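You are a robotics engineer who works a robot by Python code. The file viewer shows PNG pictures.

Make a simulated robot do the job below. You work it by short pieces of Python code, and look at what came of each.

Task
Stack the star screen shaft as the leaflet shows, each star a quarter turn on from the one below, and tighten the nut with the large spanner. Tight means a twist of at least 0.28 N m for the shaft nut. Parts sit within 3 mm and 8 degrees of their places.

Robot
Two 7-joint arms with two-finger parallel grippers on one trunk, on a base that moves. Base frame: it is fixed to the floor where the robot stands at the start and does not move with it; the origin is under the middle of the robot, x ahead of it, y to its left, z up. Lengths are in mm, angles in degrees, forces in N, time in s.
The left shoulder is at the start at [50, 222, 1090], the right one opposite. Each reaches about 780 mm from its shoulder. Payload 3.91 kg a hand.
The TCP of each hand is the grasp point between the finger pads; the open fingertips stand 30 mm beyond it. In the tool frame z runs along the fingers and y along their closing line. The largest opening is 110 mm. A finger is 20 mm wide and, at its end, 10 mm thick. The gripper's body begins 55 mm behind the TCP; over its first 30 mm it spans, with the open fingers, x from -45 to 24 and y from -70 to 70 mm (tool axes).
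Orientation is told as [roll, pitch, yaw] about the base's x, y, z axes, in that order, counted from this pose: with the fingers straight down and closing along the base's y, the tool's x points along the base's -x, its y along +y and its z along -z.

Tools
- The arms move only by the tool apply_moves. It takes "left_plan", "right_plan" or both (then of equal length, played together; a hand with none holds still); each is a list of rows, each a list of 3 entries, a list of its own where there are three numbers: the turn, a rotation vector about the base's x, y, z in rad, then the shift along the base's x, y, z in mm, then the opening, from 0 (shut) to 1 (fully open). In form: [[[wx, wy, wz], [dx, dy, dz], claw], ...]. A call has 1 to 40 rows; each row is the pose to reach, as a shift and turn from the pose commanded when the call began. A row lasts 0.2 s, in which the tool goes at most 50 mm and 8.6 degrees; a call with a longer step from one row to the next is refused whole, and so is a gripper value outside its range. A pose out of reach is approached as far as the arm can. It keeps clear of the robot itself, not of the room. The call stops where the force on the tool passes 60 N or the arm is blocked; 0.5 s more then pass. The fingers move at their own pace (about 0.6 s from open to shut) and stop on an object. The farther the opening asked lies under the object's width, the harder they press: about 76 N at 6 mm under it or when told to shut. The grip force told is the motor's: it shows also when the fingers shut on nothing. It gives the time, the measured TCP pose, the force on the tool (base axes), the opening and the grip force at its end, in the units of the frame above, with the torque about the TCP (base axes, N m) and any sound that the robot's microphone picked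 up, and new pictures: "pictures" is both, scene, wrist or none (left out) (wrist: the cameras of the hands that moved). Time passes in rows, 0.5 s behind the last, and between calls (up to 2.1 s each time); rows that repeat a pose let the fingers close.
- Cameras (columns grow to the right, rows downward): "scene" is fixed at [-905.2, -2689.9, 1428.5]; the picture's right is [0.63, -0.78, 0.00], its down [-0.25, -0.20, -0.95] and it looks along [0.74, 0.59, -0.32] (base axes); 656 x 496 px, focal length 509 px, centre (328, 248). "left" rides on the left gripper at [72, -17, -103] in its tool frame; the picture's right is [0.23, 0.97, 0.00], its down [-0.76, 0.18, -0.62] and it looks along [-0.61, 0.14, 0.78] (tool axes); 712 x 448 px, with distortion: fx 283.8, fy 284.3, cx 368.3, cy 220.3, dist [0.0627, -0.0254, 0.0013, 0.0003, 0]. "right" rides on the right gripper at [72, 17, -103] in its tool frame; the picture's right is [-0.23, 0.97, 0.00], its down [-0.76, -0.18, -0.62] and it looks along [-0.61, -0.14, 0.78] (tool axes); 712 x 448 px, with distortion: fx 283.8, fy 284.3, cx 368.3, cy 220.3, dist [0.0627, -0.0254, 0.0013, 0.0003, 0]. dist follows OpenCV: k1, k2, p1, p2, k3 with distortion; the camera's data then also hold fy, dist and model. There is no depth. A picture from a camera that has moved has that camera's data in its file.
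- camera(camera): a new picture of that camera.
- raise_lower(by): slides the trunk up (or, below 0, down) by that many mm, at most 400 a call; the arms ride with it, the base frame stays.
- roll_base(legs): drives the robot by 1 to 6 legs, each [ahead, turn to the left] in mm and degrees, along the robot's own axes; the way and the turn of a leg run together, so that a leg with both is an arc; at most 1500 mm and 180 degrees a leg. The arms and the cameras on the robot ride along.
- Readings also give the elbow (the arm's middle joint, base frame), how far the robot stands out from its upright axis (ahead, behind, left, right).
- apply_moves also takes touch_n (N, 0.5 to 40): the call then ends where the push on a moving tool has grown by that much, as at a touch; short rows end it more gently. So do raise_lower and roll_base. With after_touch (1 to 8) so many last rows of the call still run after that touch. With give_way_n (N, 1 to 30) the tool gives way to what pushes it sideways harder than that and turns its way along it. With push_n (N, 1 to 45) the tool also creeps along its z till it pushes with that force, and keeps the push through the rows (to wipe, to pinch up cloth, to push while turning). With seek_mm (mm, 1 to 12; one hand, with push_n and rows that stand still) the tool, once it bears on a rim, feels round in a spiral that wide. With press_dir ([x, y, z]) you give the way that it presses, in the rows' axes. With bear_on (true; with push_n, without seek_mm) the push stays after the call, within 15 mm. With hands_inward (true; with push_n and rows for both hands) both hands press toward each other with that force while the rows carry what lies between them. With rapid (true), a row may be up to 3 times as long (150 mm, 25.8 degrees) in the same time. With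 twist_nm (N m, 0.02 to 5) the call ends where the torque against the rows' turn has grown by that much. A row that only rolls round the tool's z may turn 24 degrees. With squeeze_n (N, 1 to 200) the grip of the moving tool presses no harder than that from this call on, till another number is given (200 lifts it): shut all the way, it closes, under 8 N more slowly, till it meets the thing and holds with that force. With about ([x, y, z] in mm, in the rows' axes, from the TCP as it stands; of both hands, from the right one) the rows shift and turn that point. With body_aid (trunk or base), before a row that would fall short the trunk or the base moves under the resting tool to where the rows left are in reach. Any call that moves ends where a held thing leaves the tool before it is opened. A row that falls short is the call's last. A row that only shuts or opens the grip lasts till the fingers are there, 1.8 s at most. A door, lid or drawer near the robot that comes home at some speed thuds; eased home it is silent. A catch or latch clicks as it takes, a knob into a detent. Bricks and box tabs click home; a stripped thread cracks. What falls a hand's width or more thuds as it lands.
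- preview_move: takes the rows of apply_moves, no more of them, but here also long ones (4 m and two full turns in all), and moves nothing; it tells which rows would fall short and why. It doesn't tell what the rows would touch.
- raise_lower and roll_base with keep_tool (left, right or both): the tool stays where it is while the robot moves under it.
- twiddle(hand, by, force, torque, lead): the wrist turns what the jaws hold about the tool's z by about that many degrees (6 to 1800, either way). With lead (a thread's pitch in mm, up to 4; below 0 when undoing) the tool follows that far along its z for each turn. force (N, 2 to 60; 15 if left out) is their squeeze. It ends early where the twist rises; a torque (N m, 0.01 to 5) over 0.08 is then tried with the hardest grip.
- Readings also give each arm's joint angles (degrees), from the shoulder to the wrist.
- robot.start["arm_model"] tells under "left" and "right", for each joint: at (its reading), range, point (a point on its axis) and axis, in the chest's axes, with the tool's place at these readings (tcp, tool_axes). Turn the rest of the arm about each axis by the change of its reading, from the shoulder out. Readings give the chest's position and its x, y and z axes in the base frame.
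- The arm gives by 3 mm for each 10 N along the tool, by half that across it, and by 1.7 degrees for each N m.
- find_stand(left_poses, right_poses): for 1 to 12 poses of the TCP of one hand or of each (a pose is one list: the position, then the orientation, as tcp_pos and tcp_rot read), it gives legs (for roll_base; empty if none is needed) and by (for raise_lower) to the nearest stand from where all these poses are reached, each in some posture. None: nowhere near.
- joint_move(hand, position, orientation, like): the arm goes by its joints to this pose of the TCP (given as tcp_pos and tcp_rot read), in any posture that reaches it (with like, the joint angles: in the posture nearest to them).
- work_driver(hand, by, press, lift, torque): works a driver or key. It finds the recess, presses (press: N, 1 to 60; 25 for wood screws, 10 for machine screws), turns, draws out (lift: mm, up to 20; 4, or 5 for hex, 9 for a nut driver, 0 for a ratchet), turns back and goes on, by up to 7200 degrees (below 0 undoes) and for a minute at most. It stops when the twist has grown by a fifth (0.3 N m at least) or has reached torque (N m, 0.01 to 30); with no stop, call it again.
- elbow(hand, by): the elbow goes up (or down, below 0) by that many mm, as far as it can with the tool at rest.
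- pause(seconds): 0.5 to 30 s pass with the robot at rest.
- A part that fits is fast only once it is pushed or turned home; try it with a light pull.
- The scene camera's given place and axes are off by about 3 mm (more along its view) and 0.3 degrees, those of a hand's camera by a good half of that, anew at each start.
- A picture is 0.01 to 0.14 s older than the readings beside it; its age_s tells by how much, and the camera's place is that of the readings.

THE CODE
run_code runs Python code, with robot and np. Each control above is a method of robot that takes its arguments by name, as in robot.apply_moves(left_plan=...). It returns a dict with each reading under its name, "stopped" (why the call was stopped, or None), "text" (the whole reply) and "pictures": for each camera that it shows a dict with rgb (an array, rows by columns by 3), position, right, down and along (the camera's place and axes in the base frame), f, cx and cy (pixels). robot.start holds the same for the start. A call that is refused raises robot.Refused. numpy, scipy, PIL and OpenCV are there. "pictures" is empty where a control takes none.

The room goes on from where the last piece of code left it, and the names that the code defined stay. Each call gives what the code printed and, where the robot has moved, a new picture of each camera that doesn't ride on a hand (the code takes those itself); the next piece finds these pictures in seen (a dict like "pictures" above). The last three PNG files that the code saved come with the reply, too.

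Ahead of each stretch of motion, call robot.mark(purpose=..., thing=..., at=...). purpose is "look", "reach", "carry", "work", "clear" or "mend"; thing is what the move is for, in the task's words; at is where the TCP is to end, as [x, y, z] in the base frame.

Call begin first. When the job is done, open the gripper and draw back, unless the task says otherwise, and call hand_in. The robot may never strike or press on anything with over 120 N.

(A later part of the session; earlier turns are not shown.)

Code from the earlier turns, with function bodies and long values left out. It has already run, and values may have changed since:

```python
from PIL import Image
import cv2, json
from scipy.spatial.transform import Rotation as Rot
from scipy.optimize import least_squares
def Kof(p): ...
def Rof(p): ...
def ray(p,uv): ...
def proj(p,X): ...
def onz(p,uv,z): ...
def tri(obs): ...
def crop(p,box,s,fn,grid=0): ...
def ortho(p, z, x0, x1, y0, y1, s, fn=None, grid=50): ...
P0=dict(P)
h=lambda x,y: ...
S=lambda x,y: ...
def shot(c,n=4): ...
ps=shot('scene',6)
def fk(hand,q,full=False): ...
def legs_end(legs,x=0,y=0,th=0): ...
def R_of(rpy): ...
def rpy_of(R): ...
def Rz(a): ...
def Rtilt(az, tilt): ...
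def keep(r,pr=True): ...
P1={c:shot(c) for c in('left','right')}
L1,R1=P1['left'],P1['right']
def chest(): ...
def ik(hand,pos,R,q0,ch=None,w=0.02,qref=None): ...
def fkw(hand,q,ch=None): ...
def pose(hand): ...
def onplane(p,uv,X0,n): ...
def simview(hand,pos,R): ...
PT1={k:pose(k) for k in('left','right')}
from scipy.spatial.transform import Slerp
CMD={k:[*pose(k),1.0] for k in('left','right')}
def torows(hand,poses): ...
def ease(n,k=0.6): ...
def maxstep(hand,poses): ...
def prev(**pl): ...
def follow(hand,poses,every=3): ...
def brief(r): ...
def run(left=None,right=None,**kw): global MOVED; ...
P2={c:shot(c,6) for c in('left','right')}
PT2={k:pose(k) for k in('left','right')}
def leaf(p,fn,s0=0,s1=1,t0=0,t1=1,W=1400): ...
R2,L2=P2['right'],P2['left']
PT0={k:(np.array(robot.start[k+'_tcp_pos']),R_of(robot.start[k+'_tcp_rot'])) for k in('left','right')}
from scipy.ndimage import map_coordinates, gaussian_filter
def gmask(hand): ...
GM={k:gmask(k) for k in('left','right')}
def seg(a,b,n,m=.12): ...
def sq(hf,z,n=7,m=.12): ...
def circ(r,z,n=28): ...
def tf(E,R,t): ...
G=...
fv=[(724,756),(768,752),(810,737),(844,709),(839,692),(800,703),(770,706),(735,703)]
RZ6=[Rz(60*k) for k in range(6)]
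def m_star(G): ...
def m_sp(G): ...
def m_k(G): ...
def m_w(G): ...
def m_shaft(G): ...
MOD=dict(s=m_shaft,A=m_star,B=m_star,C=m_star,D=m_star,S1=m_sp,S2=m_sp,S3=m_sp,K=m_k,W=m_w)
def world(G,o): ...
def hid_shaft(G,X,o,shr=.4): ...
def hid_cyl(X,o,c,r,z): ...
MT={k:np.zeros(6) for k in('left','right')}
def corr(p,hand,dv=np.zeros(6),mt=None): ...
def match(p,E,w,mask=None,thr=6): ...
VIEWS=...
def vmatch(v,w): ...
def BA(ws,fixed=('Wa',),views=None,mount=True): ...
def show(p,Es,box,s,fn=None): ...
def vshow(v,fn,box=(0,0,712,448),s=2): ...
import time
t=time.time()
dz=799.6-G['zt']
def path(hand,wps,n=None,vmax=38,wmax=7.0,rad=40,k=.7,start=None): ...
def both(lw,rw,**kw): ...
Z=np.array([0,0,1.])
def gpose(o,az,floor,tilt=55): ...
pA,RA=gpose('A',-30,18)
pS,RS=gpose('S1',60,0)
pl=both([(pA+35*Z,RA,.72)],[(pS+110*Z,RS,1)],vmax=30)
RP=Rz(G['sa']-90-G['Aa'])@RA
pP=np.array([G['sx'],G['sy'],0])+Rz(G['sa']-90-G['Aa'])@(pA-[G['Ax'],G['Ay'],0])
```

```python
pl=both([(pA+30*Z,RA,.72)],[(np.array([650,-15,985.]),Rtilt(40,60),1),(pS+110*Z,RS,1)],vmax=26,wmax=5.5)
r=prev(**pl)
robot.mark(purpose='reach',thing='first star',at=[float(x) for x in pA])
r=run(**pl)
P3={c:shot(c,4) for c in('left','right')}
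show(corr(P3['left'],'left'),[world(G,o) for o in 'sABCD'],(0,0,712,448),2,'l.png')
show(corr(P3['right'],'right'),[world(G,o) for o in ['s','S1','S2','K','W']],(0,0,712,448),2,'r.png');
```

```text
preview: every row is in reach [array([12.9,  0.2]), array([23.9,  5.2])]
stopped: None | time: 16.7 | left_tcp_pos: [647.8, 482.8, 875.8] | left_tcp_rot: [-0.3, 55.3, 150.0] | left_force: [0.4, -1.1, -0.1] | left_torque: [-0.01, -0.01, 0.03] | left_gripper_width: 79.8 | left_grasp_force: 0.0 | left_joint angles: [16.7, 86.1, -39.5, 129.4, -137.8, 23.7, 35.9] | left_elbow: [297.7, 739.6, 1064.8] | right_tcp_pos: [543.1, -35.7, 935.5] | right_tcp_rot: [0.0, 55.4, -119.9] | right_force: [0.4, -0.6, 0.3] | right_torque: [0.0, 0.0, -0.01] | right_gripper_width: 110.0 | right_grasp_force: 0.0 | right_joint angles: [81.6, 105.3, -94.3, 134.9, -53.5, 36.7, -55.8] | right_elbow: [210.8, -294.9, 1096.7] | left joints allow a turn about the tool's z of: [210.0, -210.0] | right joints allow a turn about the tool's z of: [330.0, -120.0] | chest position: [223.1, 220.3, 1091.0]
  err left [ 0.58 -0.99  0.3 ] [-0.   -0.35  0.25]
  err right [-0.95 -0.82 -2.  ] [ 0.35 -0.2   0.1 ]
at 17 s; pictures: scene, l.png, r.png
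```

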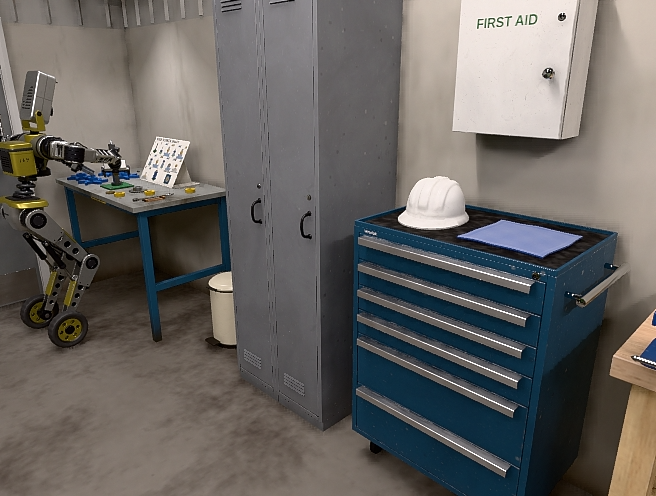

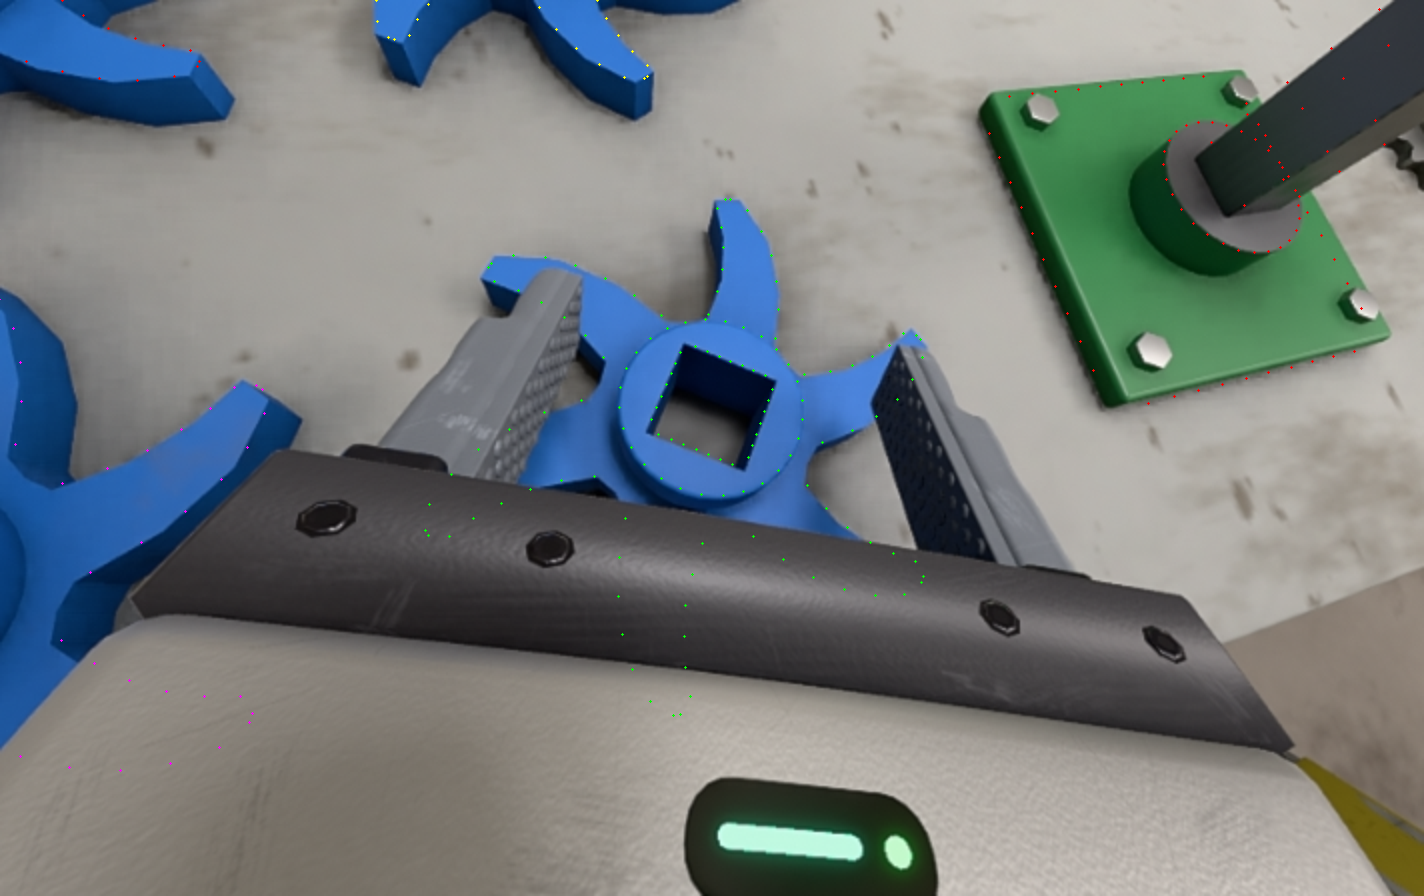

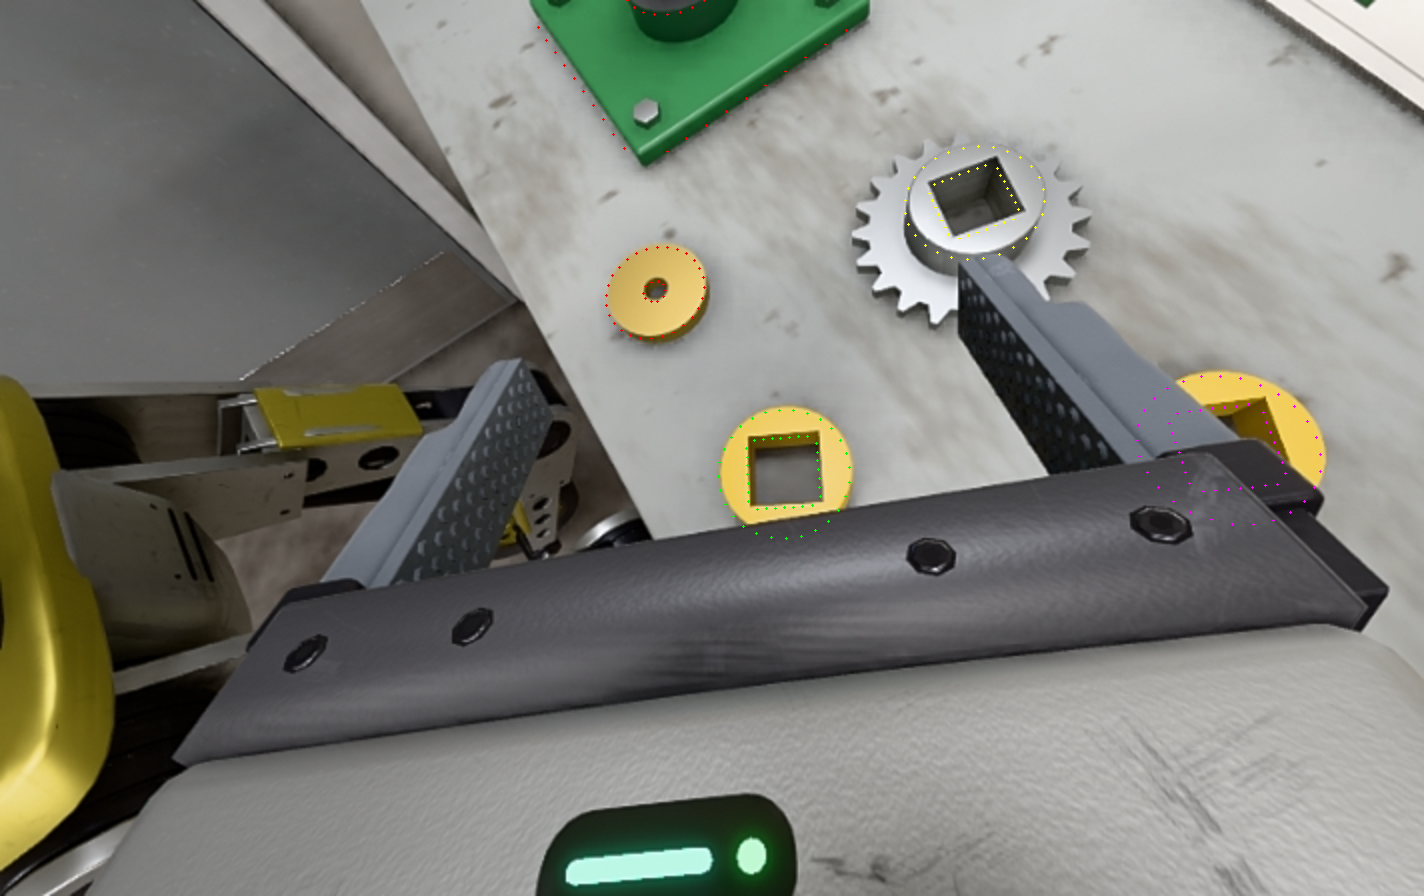

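```python
def m_shaft(G):
    s=G['sh']
    return np.vstack([circ(G['cr'],G['cz']),sq(s,G['cz'],5,.2),sq(s,G['sz'],5,.2)]+[seg((a*s,b*s,G['cz']),(a*s,b*s,G['sz']),16,.04) for a in(1,-1) for b in(1,-1)])
MOD['s']=m_shaft
NOM={}
for k,sg in(('left',-1),('right',1)):
    Rm=Rot.from_matrix([PT[k][1].T@Rof(Pp[k]) for Pp,PT in((P0,PT0),(P1,PT1),(P2,PT2),(P3,{k:pose(k)}))]).mean().as_matrix()
    NOM[k]=(np.array([72.3,sg*16.8,-103.]),Rm)
def toolcam(p,hand):
    q=dict(p);q['position']=NOM[hand][0];q['right'],q['down'],q['along']=NOM[hand][1].T; return corr(q,hand)
def tcp_from_cam(p,hand,dv=np.zeros(6)):
    q=corr(p,hand,dv,np.zeros(6)); R=Rof(q)@NOM[hand][1].T; return q['position']-R@NOM[hand][0],R
def wmask(hand,w):
    m=np.ones((448,712),np.uint8); q=toolcam(P3[hand],hand)
    pl=[(0,745),(110,620),(120,590),(275,445),(1190,592),(1300,745),(1424,896),(0,896)] if hand=='left' else [(80,896),(168,755),(290,595),(1215,448),(1375,600),(1424,660),(1424,896)]
    cv2.fillPoly(m,[(np.array(pl)/2).astype(np.int32)],0)
    for sg in(1,-1):
        pts=[(x,sg*(w/2+t),z) for z,tt,xx in((30,10,10),(-45,24,13),(-58,30,17)) for t in(0,tt) for x in(-xx,xx)]
        cv2.fillConvexPoly(m,cv2.convexHull(proj(q,np.array(pts,float)).round().astype(np.int32)),0)
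    return cv2.erode(m,np.ones((7,7),np.uint8))
for k,obs in(('left',[(518,262),(518,332),(951,357),(920,412)]),('right',[(522,359),(553,414),(958,262),(958,333)])):
    print(k,proj(toolcam(P3[k],k),np.array([(10,55,30),(-10,55,30),(10,-55,30),(-10,-55,30.)]))*2+.5-obs)
VIEWS+= [dict(p=P3['left'],hand='left',dv=np.zeros(6),objs=list('sABCD'),mask=wmask('left',80)),dict(p=P3['right'],hand='right',dv=np.zeros(6),objs=['s','S1','S2','K','W'],mask=GM['right'])]
FX=['Wa','zt','ph','pz']
BA([4,2,1.5],FX)
def rep(): print({k:round(v,1) for k,v in G.items() if not(k[0]=='f' and k[1].isdigit())},MT,np.array([v['dv'] for v in VIEWS[-4:]]))
rep()
for k,obs in(('left',[(518,262),(518,332),(951,357),(920,412)]),('right',[(522,359),(553,414),(958,262),(958,333)])):
    print(k,proj(toolcam(P3[k],k),np.array([(10,55,30),(-10,55,30),(10,-55,30),(-10,-55,30.)]))*2+.5-obs)
vshow(VIEWS[-2],'l.png',(200,0,712,300),2.7);vshow(VIEWS[-1],'r.png',(200,0,712,300),2.7);
```

```text
left [[ 425.23   88.83]
 [ 393.73   78.26]
 [-430.47  -99.38]
 [-398.77  -80.82]]
right [[ 432.24  -96.96]
 [ 400.51  -77.69]
 [-432.05   93.87]
 [-399.93   82.77]]
4 2899 0.866
2 3033 0.386
1.5 3044 0.338
{'zt': 799.6, 'sx': 682.5, 'sy': 233.1, 'sa': -5.5, 'ph': 76.7, 'pz': 6.2, 'cr': 32.0, 'cz': 30.4, 'sh': 14.6, 'sz': 258.3, 'hr': 27.6, 'hh': 15.2, 'hz': 35.6, 'fz': 17.8, 'pr': 27.7, 'pzz': 20.0, 'phh': 15.1, 'kr': 27.9, 'kz': 26.0, 'khh': 15.1, 'wr': 25.9, 'wz': 9.1, 'wh': 5.9, 'Ax': 659.6, 'Ay': 476.8, 'Aa': -41.4, 'Bx': 681.8, 'By': 675.4, 'Ba': 93.6, 'Cx': 879.8, 'Cy': 464.0, 'Ca': -5.2, 'Dx': 880.4, 'Dy': 653.1, 'Da': 33.6, 'S1x': 551.8, 'S1y': -22.4, 'S1a': 54.0, 'S2x': 681.1, 'S2y': -118.1, 'S2a': 57.0, 'Kx': 690.7, 'Ky': 17.5, 'Ka': -21.9, 'Wx': 561.2, 'Wy': 95.1, 'Wa': 0.0} {'left': array([ 0.67,  1.18, -0.38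, -0.06, -0.03, -0.18]), 'right': array([-0.24,  0.62,  1.72,  0.15,  0.14,  0.05])} [[ 0.06  0.01  0.17  0.01 -0.06  0.03]
 [-0.02  0.11 -0.11  0.02  0.02 -0.02]
 [ 0.58 -0.41 -0.53  0.01 -0.03 -0.05]
 [-0.45 -0.14 -0.24  0.03  0.05 -0.03]]
left [[ 427.33   89.42]
 [ 395.45   79.16]
 [-431.19  -99.65]
 [-399.46  -80.57]]
right [[ 433.89  -99.73]
 [ 401.98  -79.67]
 [-433.63   91.89]
 [-401.19   81.34]]
at 17 s; pictures: l.png, r.png
```

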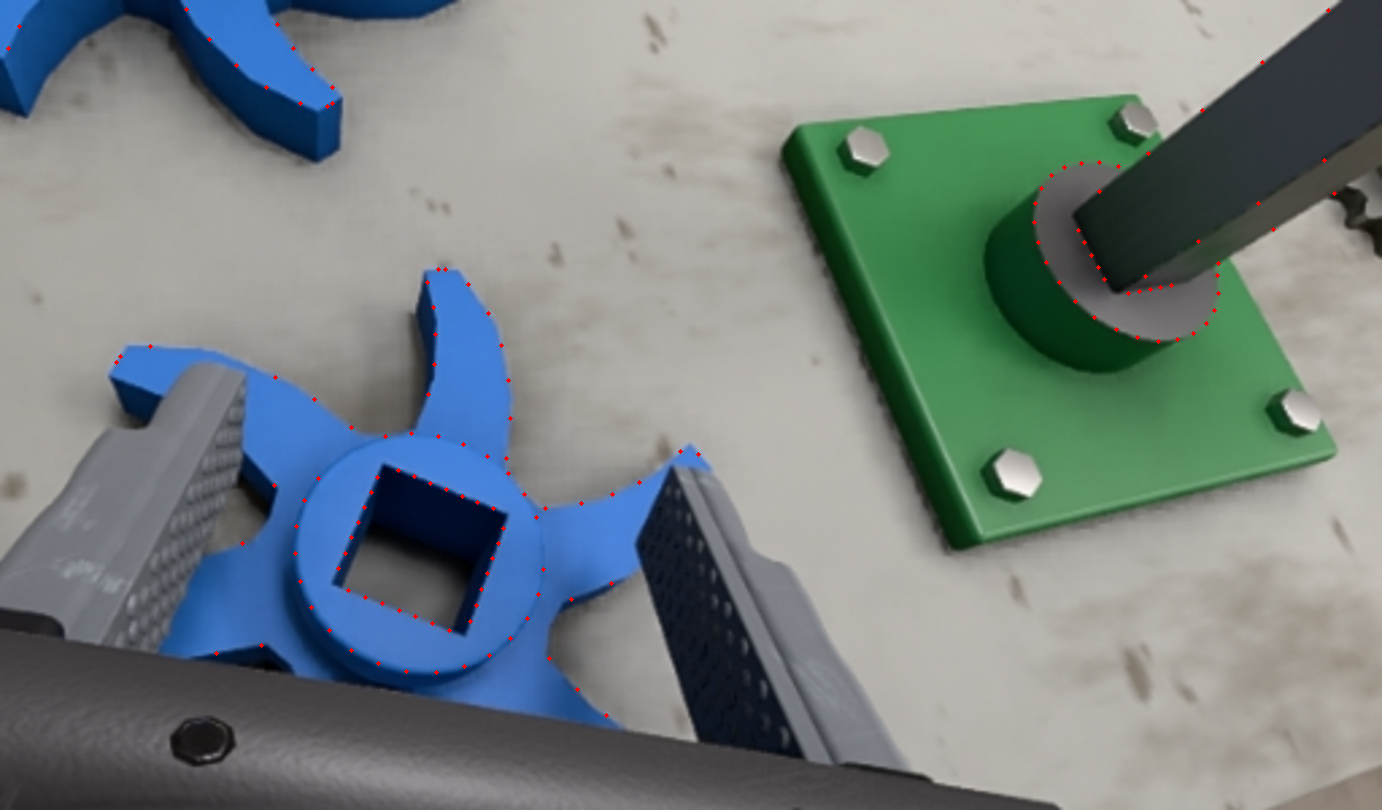

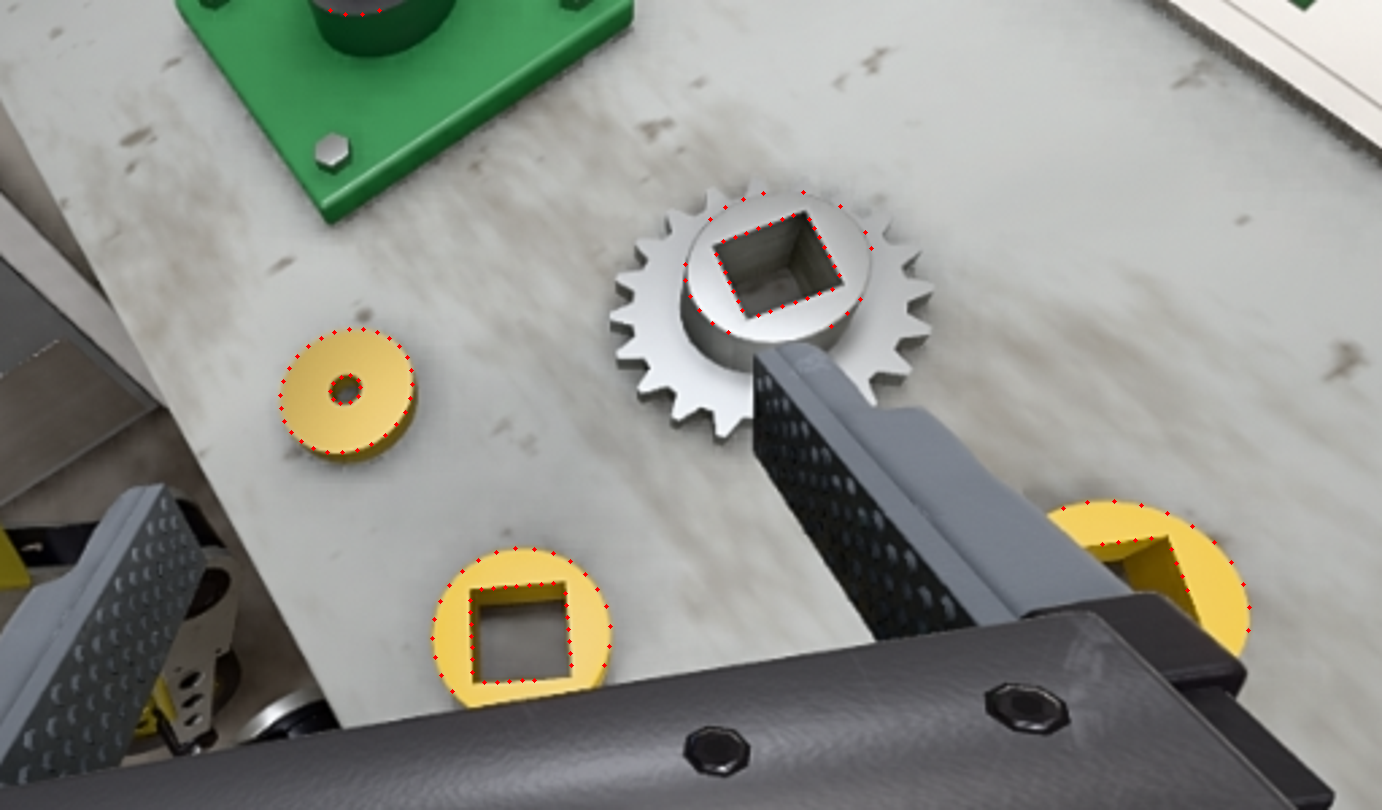

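```python
G['sa']=-5.9
pA,RA=gpose('A',-30,18)
r=run(left=path('left',[(pA,RA,.66)],n=4))
assert not r['stopped'] and np.linalg.norm(r['left_force'])<5
r=run(left=[(pA,RA,0)]*2,squeeze_n=50)
PG=shot('left',3); crop(PG,(200,0,560,280),3.5,'l.png',20)
def fitobj(p,E0,R,t,ws=(6,3,2,1.5),mask=None,prior=(5,5,5,5,5,8),vis=None,thr=6):
    t=np.array(t,float); x=np.zeros(6)
    for w in ws:
        E=tf(E0,Rot.from_rotvec(np.radians(x[3:])).as_matrix()@R,t+x[:3]); ok,m,nn,gm=match(p,E,w,mask,thr)
        if vis is not None: ok&=vis(E)
        def f(x):
            X=E0[ok,:3]@(Rot.from_rotvec(np.radians(x[3:])).as_matrix()@R).T+t+x[:3]
            e=((proj(p,X)-m[ok])*nn[ok]).sum(1); sc=max(.4,w/4); e=np.sign(e)*sc*np.sqrt(np.log1p((e/sc)**2))
            return np.r_[e*np.clip(gm[ok]/30,.3,1)/.4,x/np.array(prior)]
        s=least_squares(f,x); x=s.x
    sd=np.sqrt(np.diag(np.linalg.inv(s.jac.T@s.jac)))
    return Rot.from_rotvec(np.radians(x[3:])).as_matrix()@R,t+x[:3],dict(x=x,sd=sd,n=int(ok.sum()),rms=round(float(np.sqrt(np.mean(s.fun**2))),2)),ok
def eul(R): return Rot.from_matrix(R).as_euler('zxy',degrees=True)[[1,2,0]]
q=corr(PG,'left'); Ro,to,info,ok=fitobj(q,m_star(G),Rz(G['Aa']),[G['Ax'],G['Ay'],G['zt']],mask=wmask('left',54))
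print(to,eul(Ro),info,tcp_from_cam(PG,'left')[0]-pA)
show(q,[tf(m_star(G),Ro,to)[ok]],(200,0,560,280),3.5,'l.png');
```

```text
stopped: None | time: 17.9 | left_tcp_pos: [646.5, 484.3, 845.9] | left_tcp_rot: [-0.2, 55.1, 149.5] | left_force: [0.3, 0.5, -0.1] | left_torque: [-0.02, 0.01, 0.0] | left_gripper_width: 72.9 | left_grasp_force: 0.1 | left_joint angles: [13.3, 83.0, -40.7, 126.2, -143.4, 21.1, 36.6] | left_elbow: [300.3, 735.8, 1048.3] | left joints allow a turn about the tool's z of: [220.0, -210.0] | chest position: [223.0, 220.3, 1090.9]
  err left [-1.01  0.51  0.4 ] [ 0.05 -0.14 -0.34]
stopped: None | time: 19.3 | left_tcp_pos: [647.0, 484.8, 846.3] | left_tcp_rot: [-0.3, 55.0, 149.7] | left_force: [-0.5, -0.1, -1.0] | left_mean force: [-0.13, 0.38, -0.06] | left_torque: [0.1, -0.11, 0.06] | left_gripper_width: 54.2 | left_grasp_force: 46.5 | left_joint angles: [13.5, 83.0, -40.8, 126.1, -142.9, 21.2, 36.2] | left_elbow: [300.3, 735.8, 1048.3] | left joints allow a turn about the tool's z of: [220.0, -210.0] | chest position: [222.9, 220.3, 1090.9]
  err left [-0.51  1.01  0.8 ] [ 0.15 -0.09 -0.05]
[658.98 477.35 801.1 ] [ -0.11   0.32 -41.27] {'x': array([-0.65,  0.56,  1.5 , -0.11,  0.32,  0.15]), 'sd': array([0.1 , 0.1 , 0.2 , 0.09, 0.11, 0.06]), 'n': 81, 'rms': 0.41} [-1.19  1.73 -0.44]
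at 19 s; pictures: scene, l.png
```

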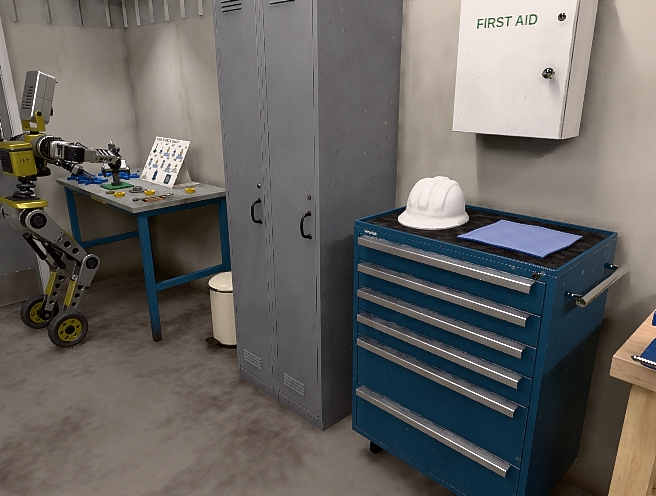

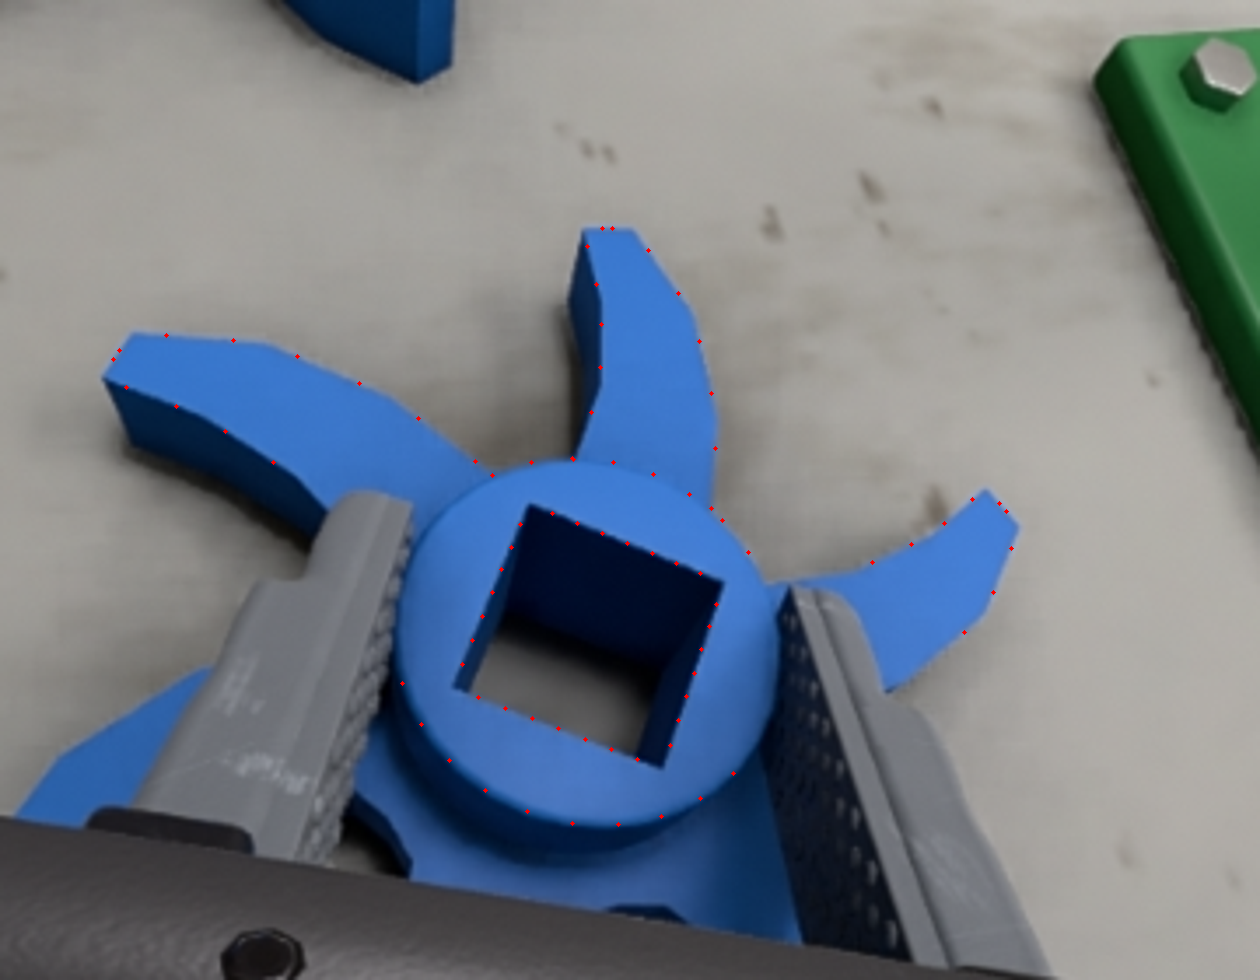

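```python
G.update(hh=15.45,hr=27.8,hz=36.,fz=18.,phh=15.45,pr=27.8,khh=15.45,kr=27.8)
def inhand(p,hand,E0,Rw,tw,w,ws=(6,3,2,1.5),prior=(5,5,5,5,5,8),fn=None):
    T,R=tcp_from_cam(p,hand); q=corr(p,hand)
    Ro,to,info,ok=fitobj(q,E0,Rw,tw,ws=ws,mask=wmask(hand,w),prior=prior)
    print('held',to,eul(Ro),info)
    if fn: show(q,[tf(E0,Ro,to)[ok],world(G,'s')],(200,0,560,280),3.5,fn)
    return R.T@Ro,R.T@(to-T)
H=inhand(PG,'left',m_star(G),Ro,to,54)
def hand_for(H,yaw,pos):
    R=Rz(yaw)@H[0].T; return np.array(pos,float)-R@H[1],R
SH=lambda z:np.array([G['sx'],G['sy'],z])
pT,RT=hand_for(H,G['sa']-90,SH(1095))
def mid(Ra,Rb,s): return Slerp([0,1],Rot.from_matrix([Ra,Rb]))(s).as_matrix()
w2=pA+(pT-pA)*.4; w2[2]=pT[2]+12
pl=path('left',[(pA+70*Z,RA,0),(w2,mid(RA,RT,.6),0),(pT,RT,0)],rad=50,vmax=36)
for p,R,g in pl[8:]: c=p+R@H[1]; print(c.round(),np.linalg.norm(c[:2]-SH(0)[:2]).round())
r=prev(left=pl); assert 'every row' in r['text']
robot.mark(purpose='carry',thing='first star',at=[float(x) for x in hand_for(H,G['sa']-90,SH(830))[0]])
r=run(left=pl)
PG=shot('left',4); T,R=tcp_from_cam(PG,'left')
H2=inhand(PG,'left',m_star(G),R@H[0],T+R@H[1],54,fn='l.png'); print(H[1],H2[1])
```

```text
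held [659.4  476.95 799.9 ] [ -0.27   0.12 -41.31] {'x': array([ 0.42, -0.39, -1.2 , -0.17, -0.2 , -0.04]), 'sd': array([0.12, 0.13, 0.25, 0.13, 0.12, 0.07]), 'n': 79, 'rms': 0.53}
[ 666.  411. 1023.] 178.0
[ 666.  397. 1055.] 165.0
[ 668.  381. 1083.] 149.0
[ 670.  360. 1098.] 127.0
[ 672.  333. 1103.] 100.0
[ 675.  305. 1101.] 72.0
[ 678.  280. 1099.] 47.0
[ 680.  260. 1097.] 27.0
[ 681.  244. 1096.] 11.0
[ 683.  233. 1095.] 0.0
preview: every row is in reach [array([35. ,  4.7])]
stopped: None | time: 23.5 | left_tcp_pos: [681.0, 249.8, 1138.8] | left_tcp_rot: [-0.8, 54.8, 94.5] | left_force: [-0.8, 0.0, -1.6] | left_torque: [0.02, 0.0, 0.02] | left_gripper_width: 54.2 | left_grasp_force: 46.6 | left_joint angles: [77.9, 28.5, -40.1, 94.9, -78.2, 83.0, -19.6] | left_elbow: [535.9, 570.5, 1049.0] | left joints allow a turn about the tool's z of: [150.0, -200.0] | chest position: [223.1, 220.4, 1090.9]
  err left [-0.68  1.16 -1.37] [ 0.13 -0.12 -0.09]
held [ 681.84  235.32 1091.79] [ -0.1    0.01 -95.93] {'x': array([ 0.02, -0.1 ,  0.01, -0.11, -0.  ,  0.09]), 'sd': array([0.08, 0.17, 0.26, 0.14, 0.12, 0.07]), 'n': 78, 'rms': 0.61}
[-28.01   0.86  38.71] [-27.94   0.85  38.78]
at 23 s; pictures: scene, l.png
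```

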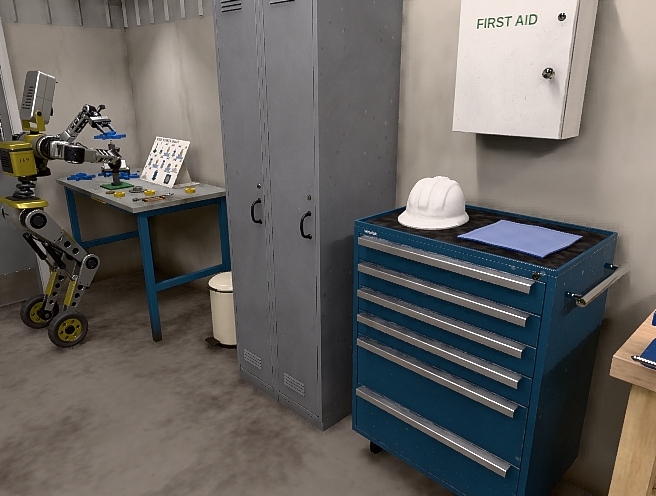

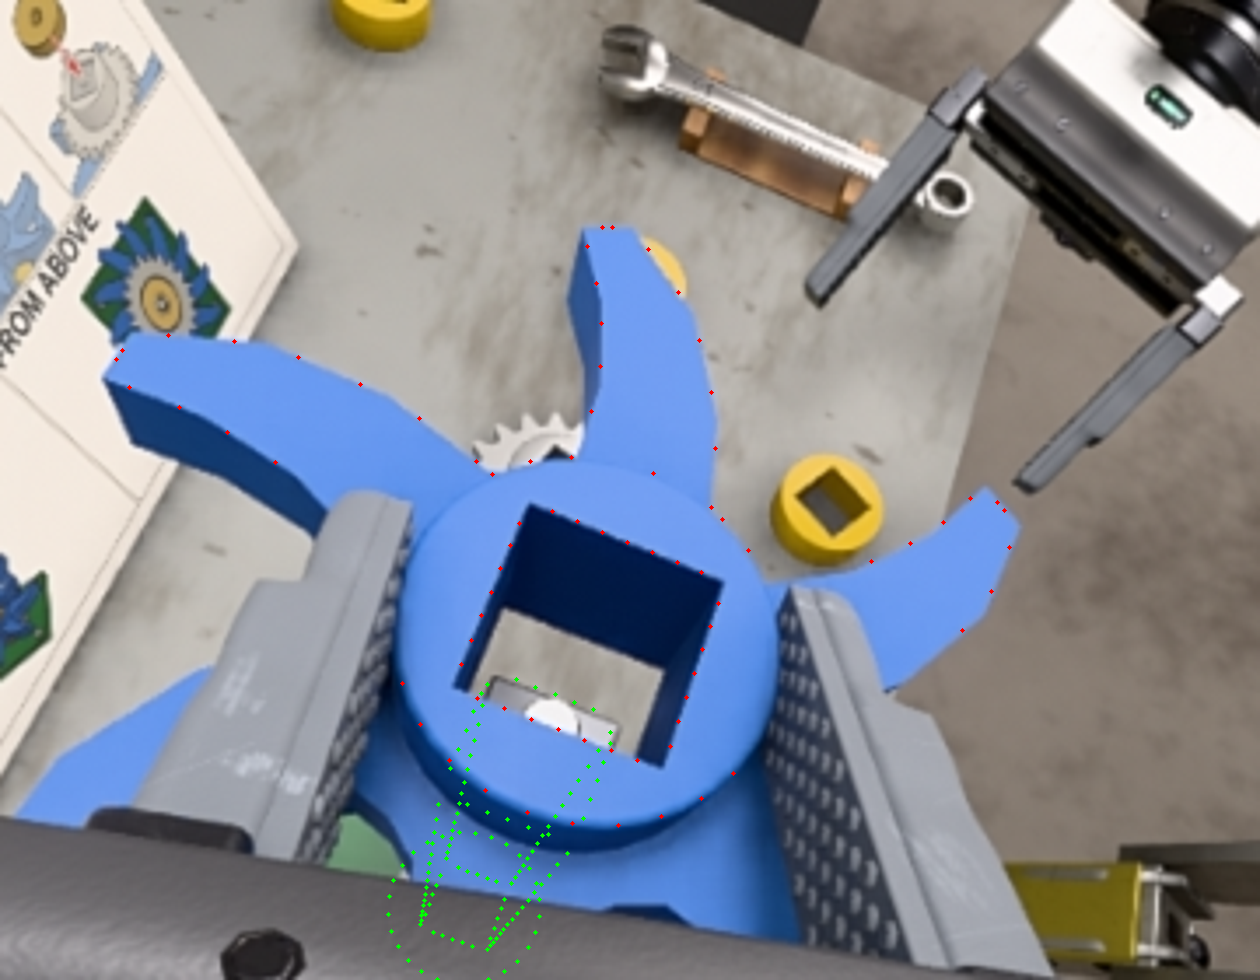

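```python
q=corr(PG,'left'); crop(PG,(322,135,415,228),10,'l.png',10)
G.update(S3x=860.,S3y=-238.,S3a=0.)
VIEWS.append(dict(p=PG,hand='left',dv=np.zeros(6),objs=['S1'],mask=wmask('left',54)))
E=seg((-15,-15,0),(15,-15,0),9); E=np.vstack([E,seg((-15,-15,0),(-15,-10,0),2,.35),seg((15,-15,0),(15,-10,0),2,.35)])
Rs_,ts_,info,ok=fitobj(q,E,Rz(G['sa']),SH(1058.3),ws=(3,2,1.5),prior=(5,5,.01,.01,.01,3)); print(ts_,eul(Rs_),info)
show(q,[tf(E,Rs_,ts_)],(322,135,415,228),10,'r.png'); crop(PG,(0,0,712,448),2,'s.png')
```

```text
[ 685.39  234.32 1058.3 ] [-0.   -0.   -9.08] {'x': array([ 2.89,  1.26, -0.  , -0.  , -0.  , -3.18]), 'sd': array([0.29, 0.16, 0.01, 0.01, 0.01, 1.  ]), 'n': 11, 'rms': 0.67}
at 23 s; pictures: l.png, r.png, s.png
```

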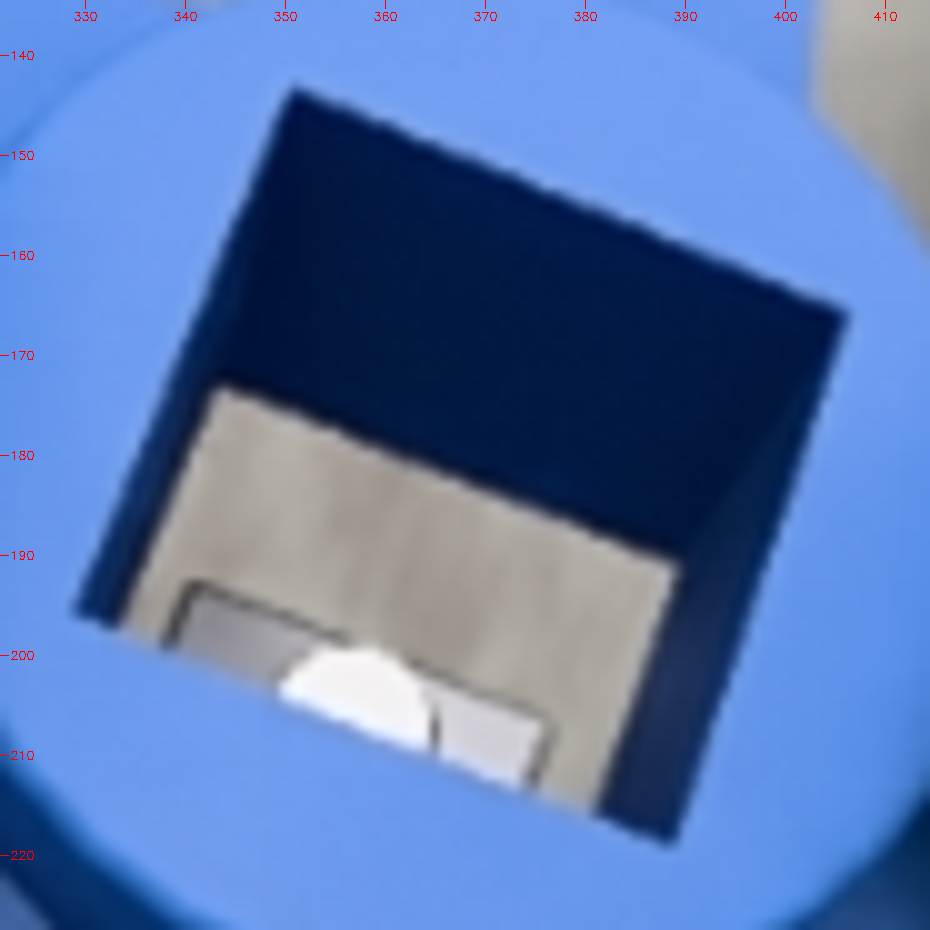

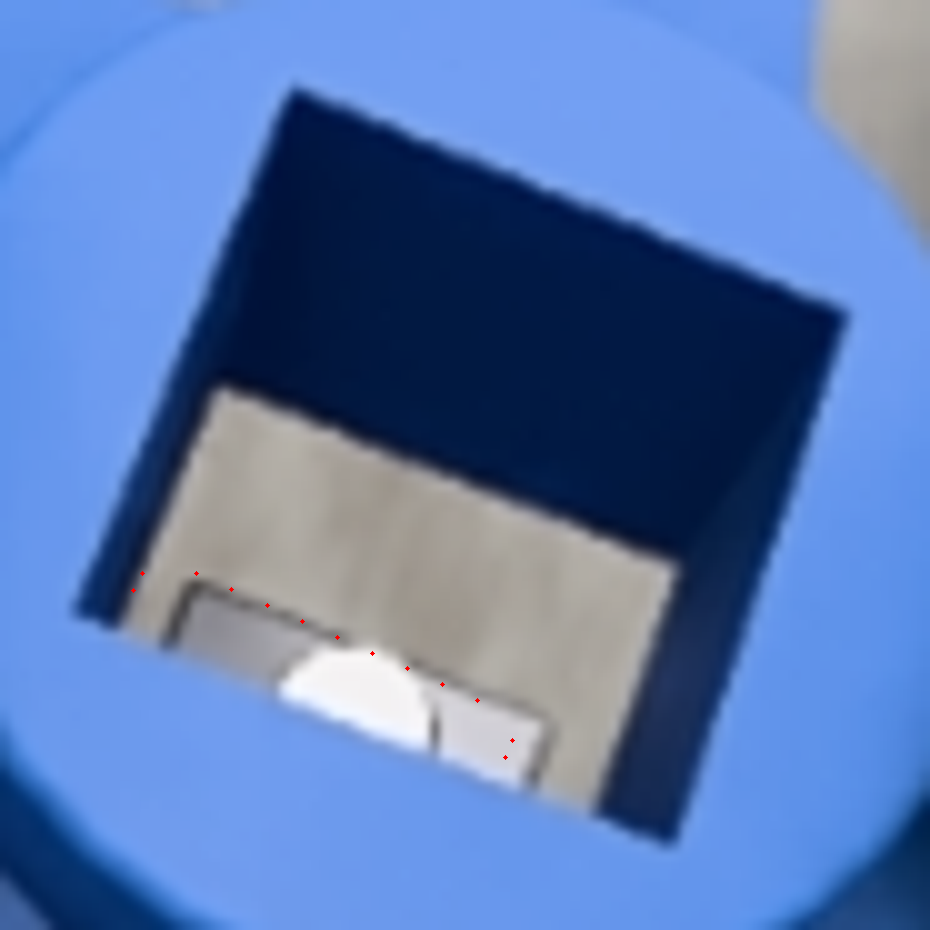

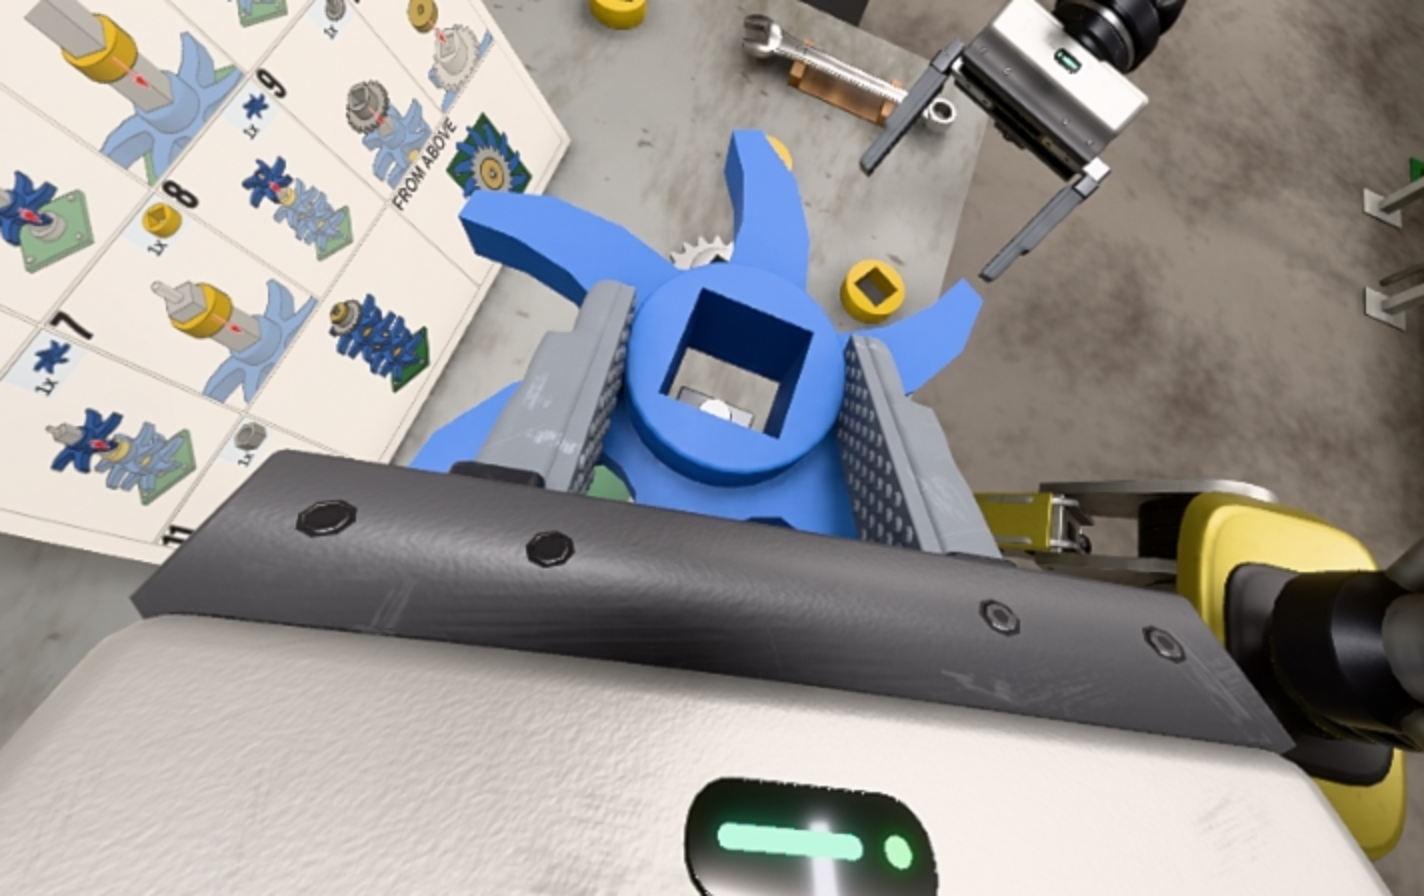

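```python
for zz in (1058.3,1056.5):
    a=onz(q,[(340.3,192.2),(376.6,206.3)],zz); d=a[0]-a[1]; print(a,np.linalg.norm(d),np.degrees(np.arctan2(d[1],d[0])),a.mean(0)+Rz(G['sa'])[:,1]*np.linalg.norm(d)/2)
a=onz(q,[(343.2,172.7),(389.6,191.2)],1091.8); d=a[0]-a[1]; print(a,np.linalg.norm(d),np.degrees(np.arctan2(d[1],d[0])),a.mean(0)+Rz(G['sa'])[:,1]*np.linalg.norm(d)/2)
```

```text
[[ 694.83  218.13 1058.3 ]
 [ 666.07  221.08 1058.3 ]] 28.906762362123455 -5.846371505759018 [ 681.93  233.98 1058.3 ]
[[ 694.85  217.42 1056.5 ]
 [ 665.83  220.39 1056.5 ]] 29.170532570788605 -5.846371505759017 [ 681.84  233.41 1056.5 ]
[[ 695.91  218.25 1091.8 ]
 [ 664.6   221.57 1091.8 ]] 31.480077542152017 -6.058758679059966 [ 681.87  235.57 1091.8 ]
at 23 s; pictures: none, as the robot has not moved
```

```python
pc=CMD['left'][0]+np.array([0,-1.4,0])
r=run(left=[(pc-d*Z,RT,0) for d in (8,16,24,30,34,38,42,46,50)],touch_n=6)
PG=shot('left',3); crop(PG,(300,110,440,250),7,'l.png',10)
```

```text
stopped: stopped in row 9 (left hand): the force on the tool changed by as much as was asked; the commanded pose now lies on the row's line, as far along as the tool got | time: 26.1 | left_tcp_pos: [680.8, 248.8, 1099.7] | left_tcp_rot: [-0.8, 54.8, 94.5] | left_force: [0.2, 2.7, -4.1] | left_torque: [0.1, 0.0, -0.06] | left_gripper_width: 54.1 | left_grasp_force: 46.7 | left_joint angles: [72.7, 29.9, -41.3, 98.2, -80.3, 79.9, -21.3] | left_elbow: [530.7, 576.3, 1028.2] | left joints allow a turn about the tool's z of: [150.0, -200.0] | chest position: [223.2, 220.7, 1090.8] | stopped in row 9 (left hand): the force on the tool changed by as much as was asked; the commanded pose now lies on the row's line, as far along as the tool got
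  err left [-0.88  1.56  9.53] [ 0.13 -0.12 -0.09]
at 26 s; pictures: scene, l.png
```

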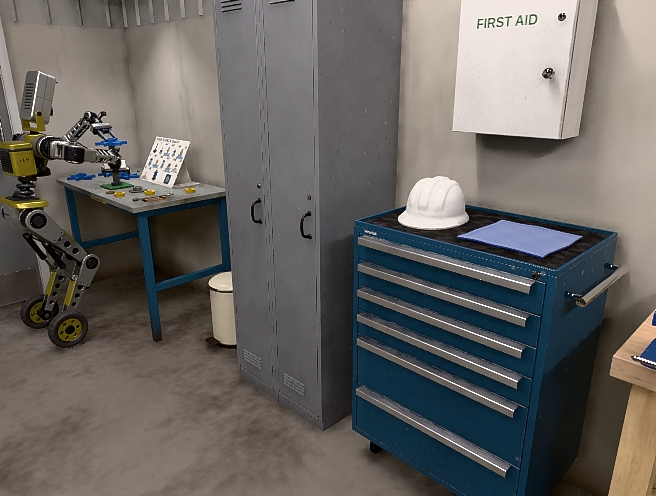

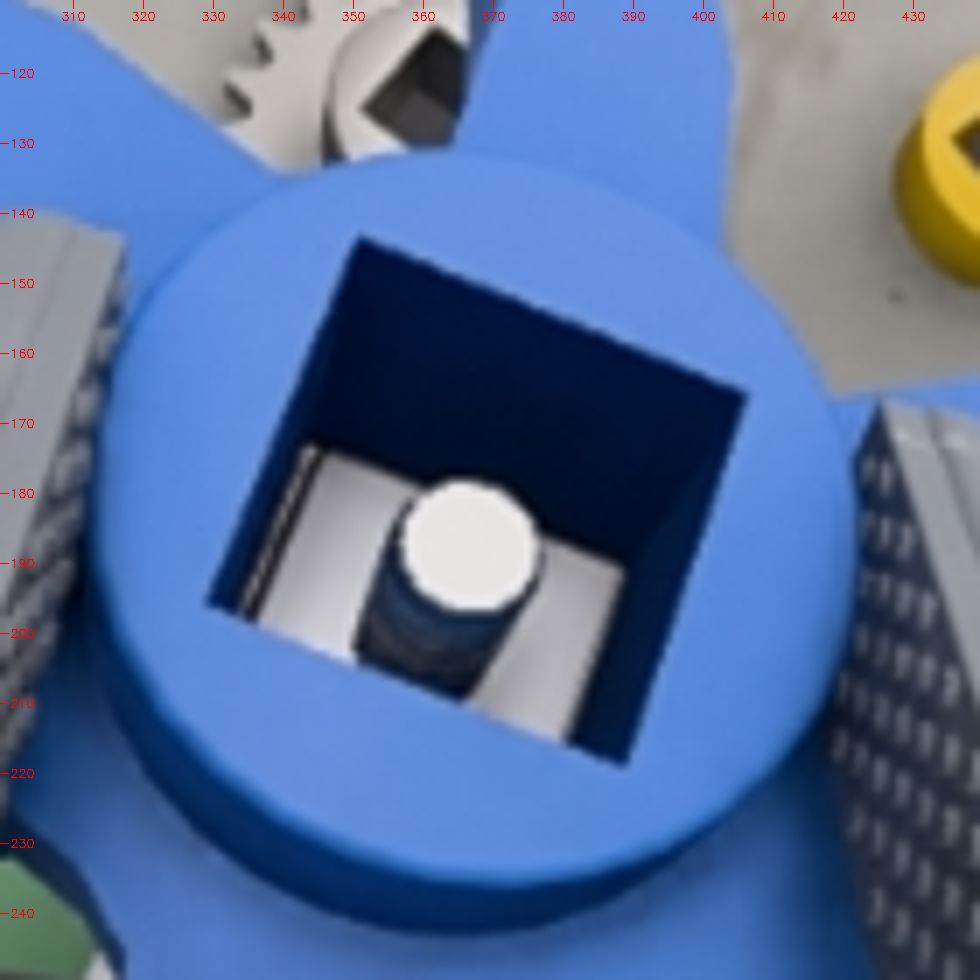

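```python
def run(left=None,right=None,**kw):
    global MOVED
    pl={k:v for k,v in(('left',left),('right',right)) if v is not None}; MOVED=list(pl)
    r=robot.apply_moves(**{k+'_plan':torows(k,v) for k,v in pl.items()},**kw); keep(r,False); brief(r)
    for k,v in pl.items():
        p,R=pose(k)
        if r['stopped'] and "row's line" in r['stopped']:
            W=[CMD[k]]+list(v); best=None
            for a,b in zip(W,W[1:]):
                for s in np.linspace(0,1,41):
                    pp=np.array(a[0])*(1-s)+s*np.array(b[0]); Rr=mid(a[1],b[1],s); e=np.linalg.norm(pp-p)**2+(100*Rot.from_matrix(Rr@R.T).magnitude())**2
                    if best is None or e<best[0]: best=(e,pp,Rr,b[2])
            CMD[k]=list(best[1:])
        elif r['stopped'] or any(x in kw for x in('push_n','give_way_n')) or 'short' in r['text']: CMD[k]=[p,R,v[-1][2]]
        else: CMD[k]=[np.array(v[-1][0],float),v[-1][1],v[-1][2]]
        print('  cmd',CMD[k][0],'err',k,p-CMD[k][0],np.degrees(Rot.from_matrix(R@v[-1][1].T).as_rotvec()))
    return r
def brief(r):
    s=[]
    for k,v in r.items():
        if k in('text','pictures','stands out','chest axes','trunk travel left (down, up)','robot x, y, heading','chest position') or 'joints allow' in k or k.startswith('stopped in'): continue
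        if k.startswith(('left_','right_')) and k.split('_')[0] not in MOVED: continue
        s.append(f"{k.replace('left_','L ').replace('right_','R ')}: {v}")
    print(' | '.join(s))
CMD['left']=[np.array([pc[0],pc[1],1100.5]),RT,0]
pc=CMD['left'][0]+np.array([-.4,.8,0])
r=run(left=[(pc-d*Z,RT,0) for d in (1,5,10,15,20,25,30)],touch_n=10)
PG=shot('left',3); crop(PG,(300,110,440,250),7,'l.png',10)
```

```text
stopped: None | time: 27.9 | L tcp_pos: [681.1, 246.1, 1072.0] | L tcp_rot: [-0.8, 54.9, 94.5] | L force: [-0.8, 4.1, -0.8] | L torque: [0.12, 0.01, 0.0] | L gripper_width: 54.1 | L grasp_force: 46.6 | L joint angles: [68.5, 31.3, -42.0, 100.5, -81.7, 77.4, -23.1] | L elbow: [518.6, 583.9, 1008.1]
  cmd [ 681.28  248.04 1070.5 ] err left [-0.18 -1.94  1.5 ] [ 0.03 -0.13 -0.09]
at 28 s; pictures: scene, l.png
```

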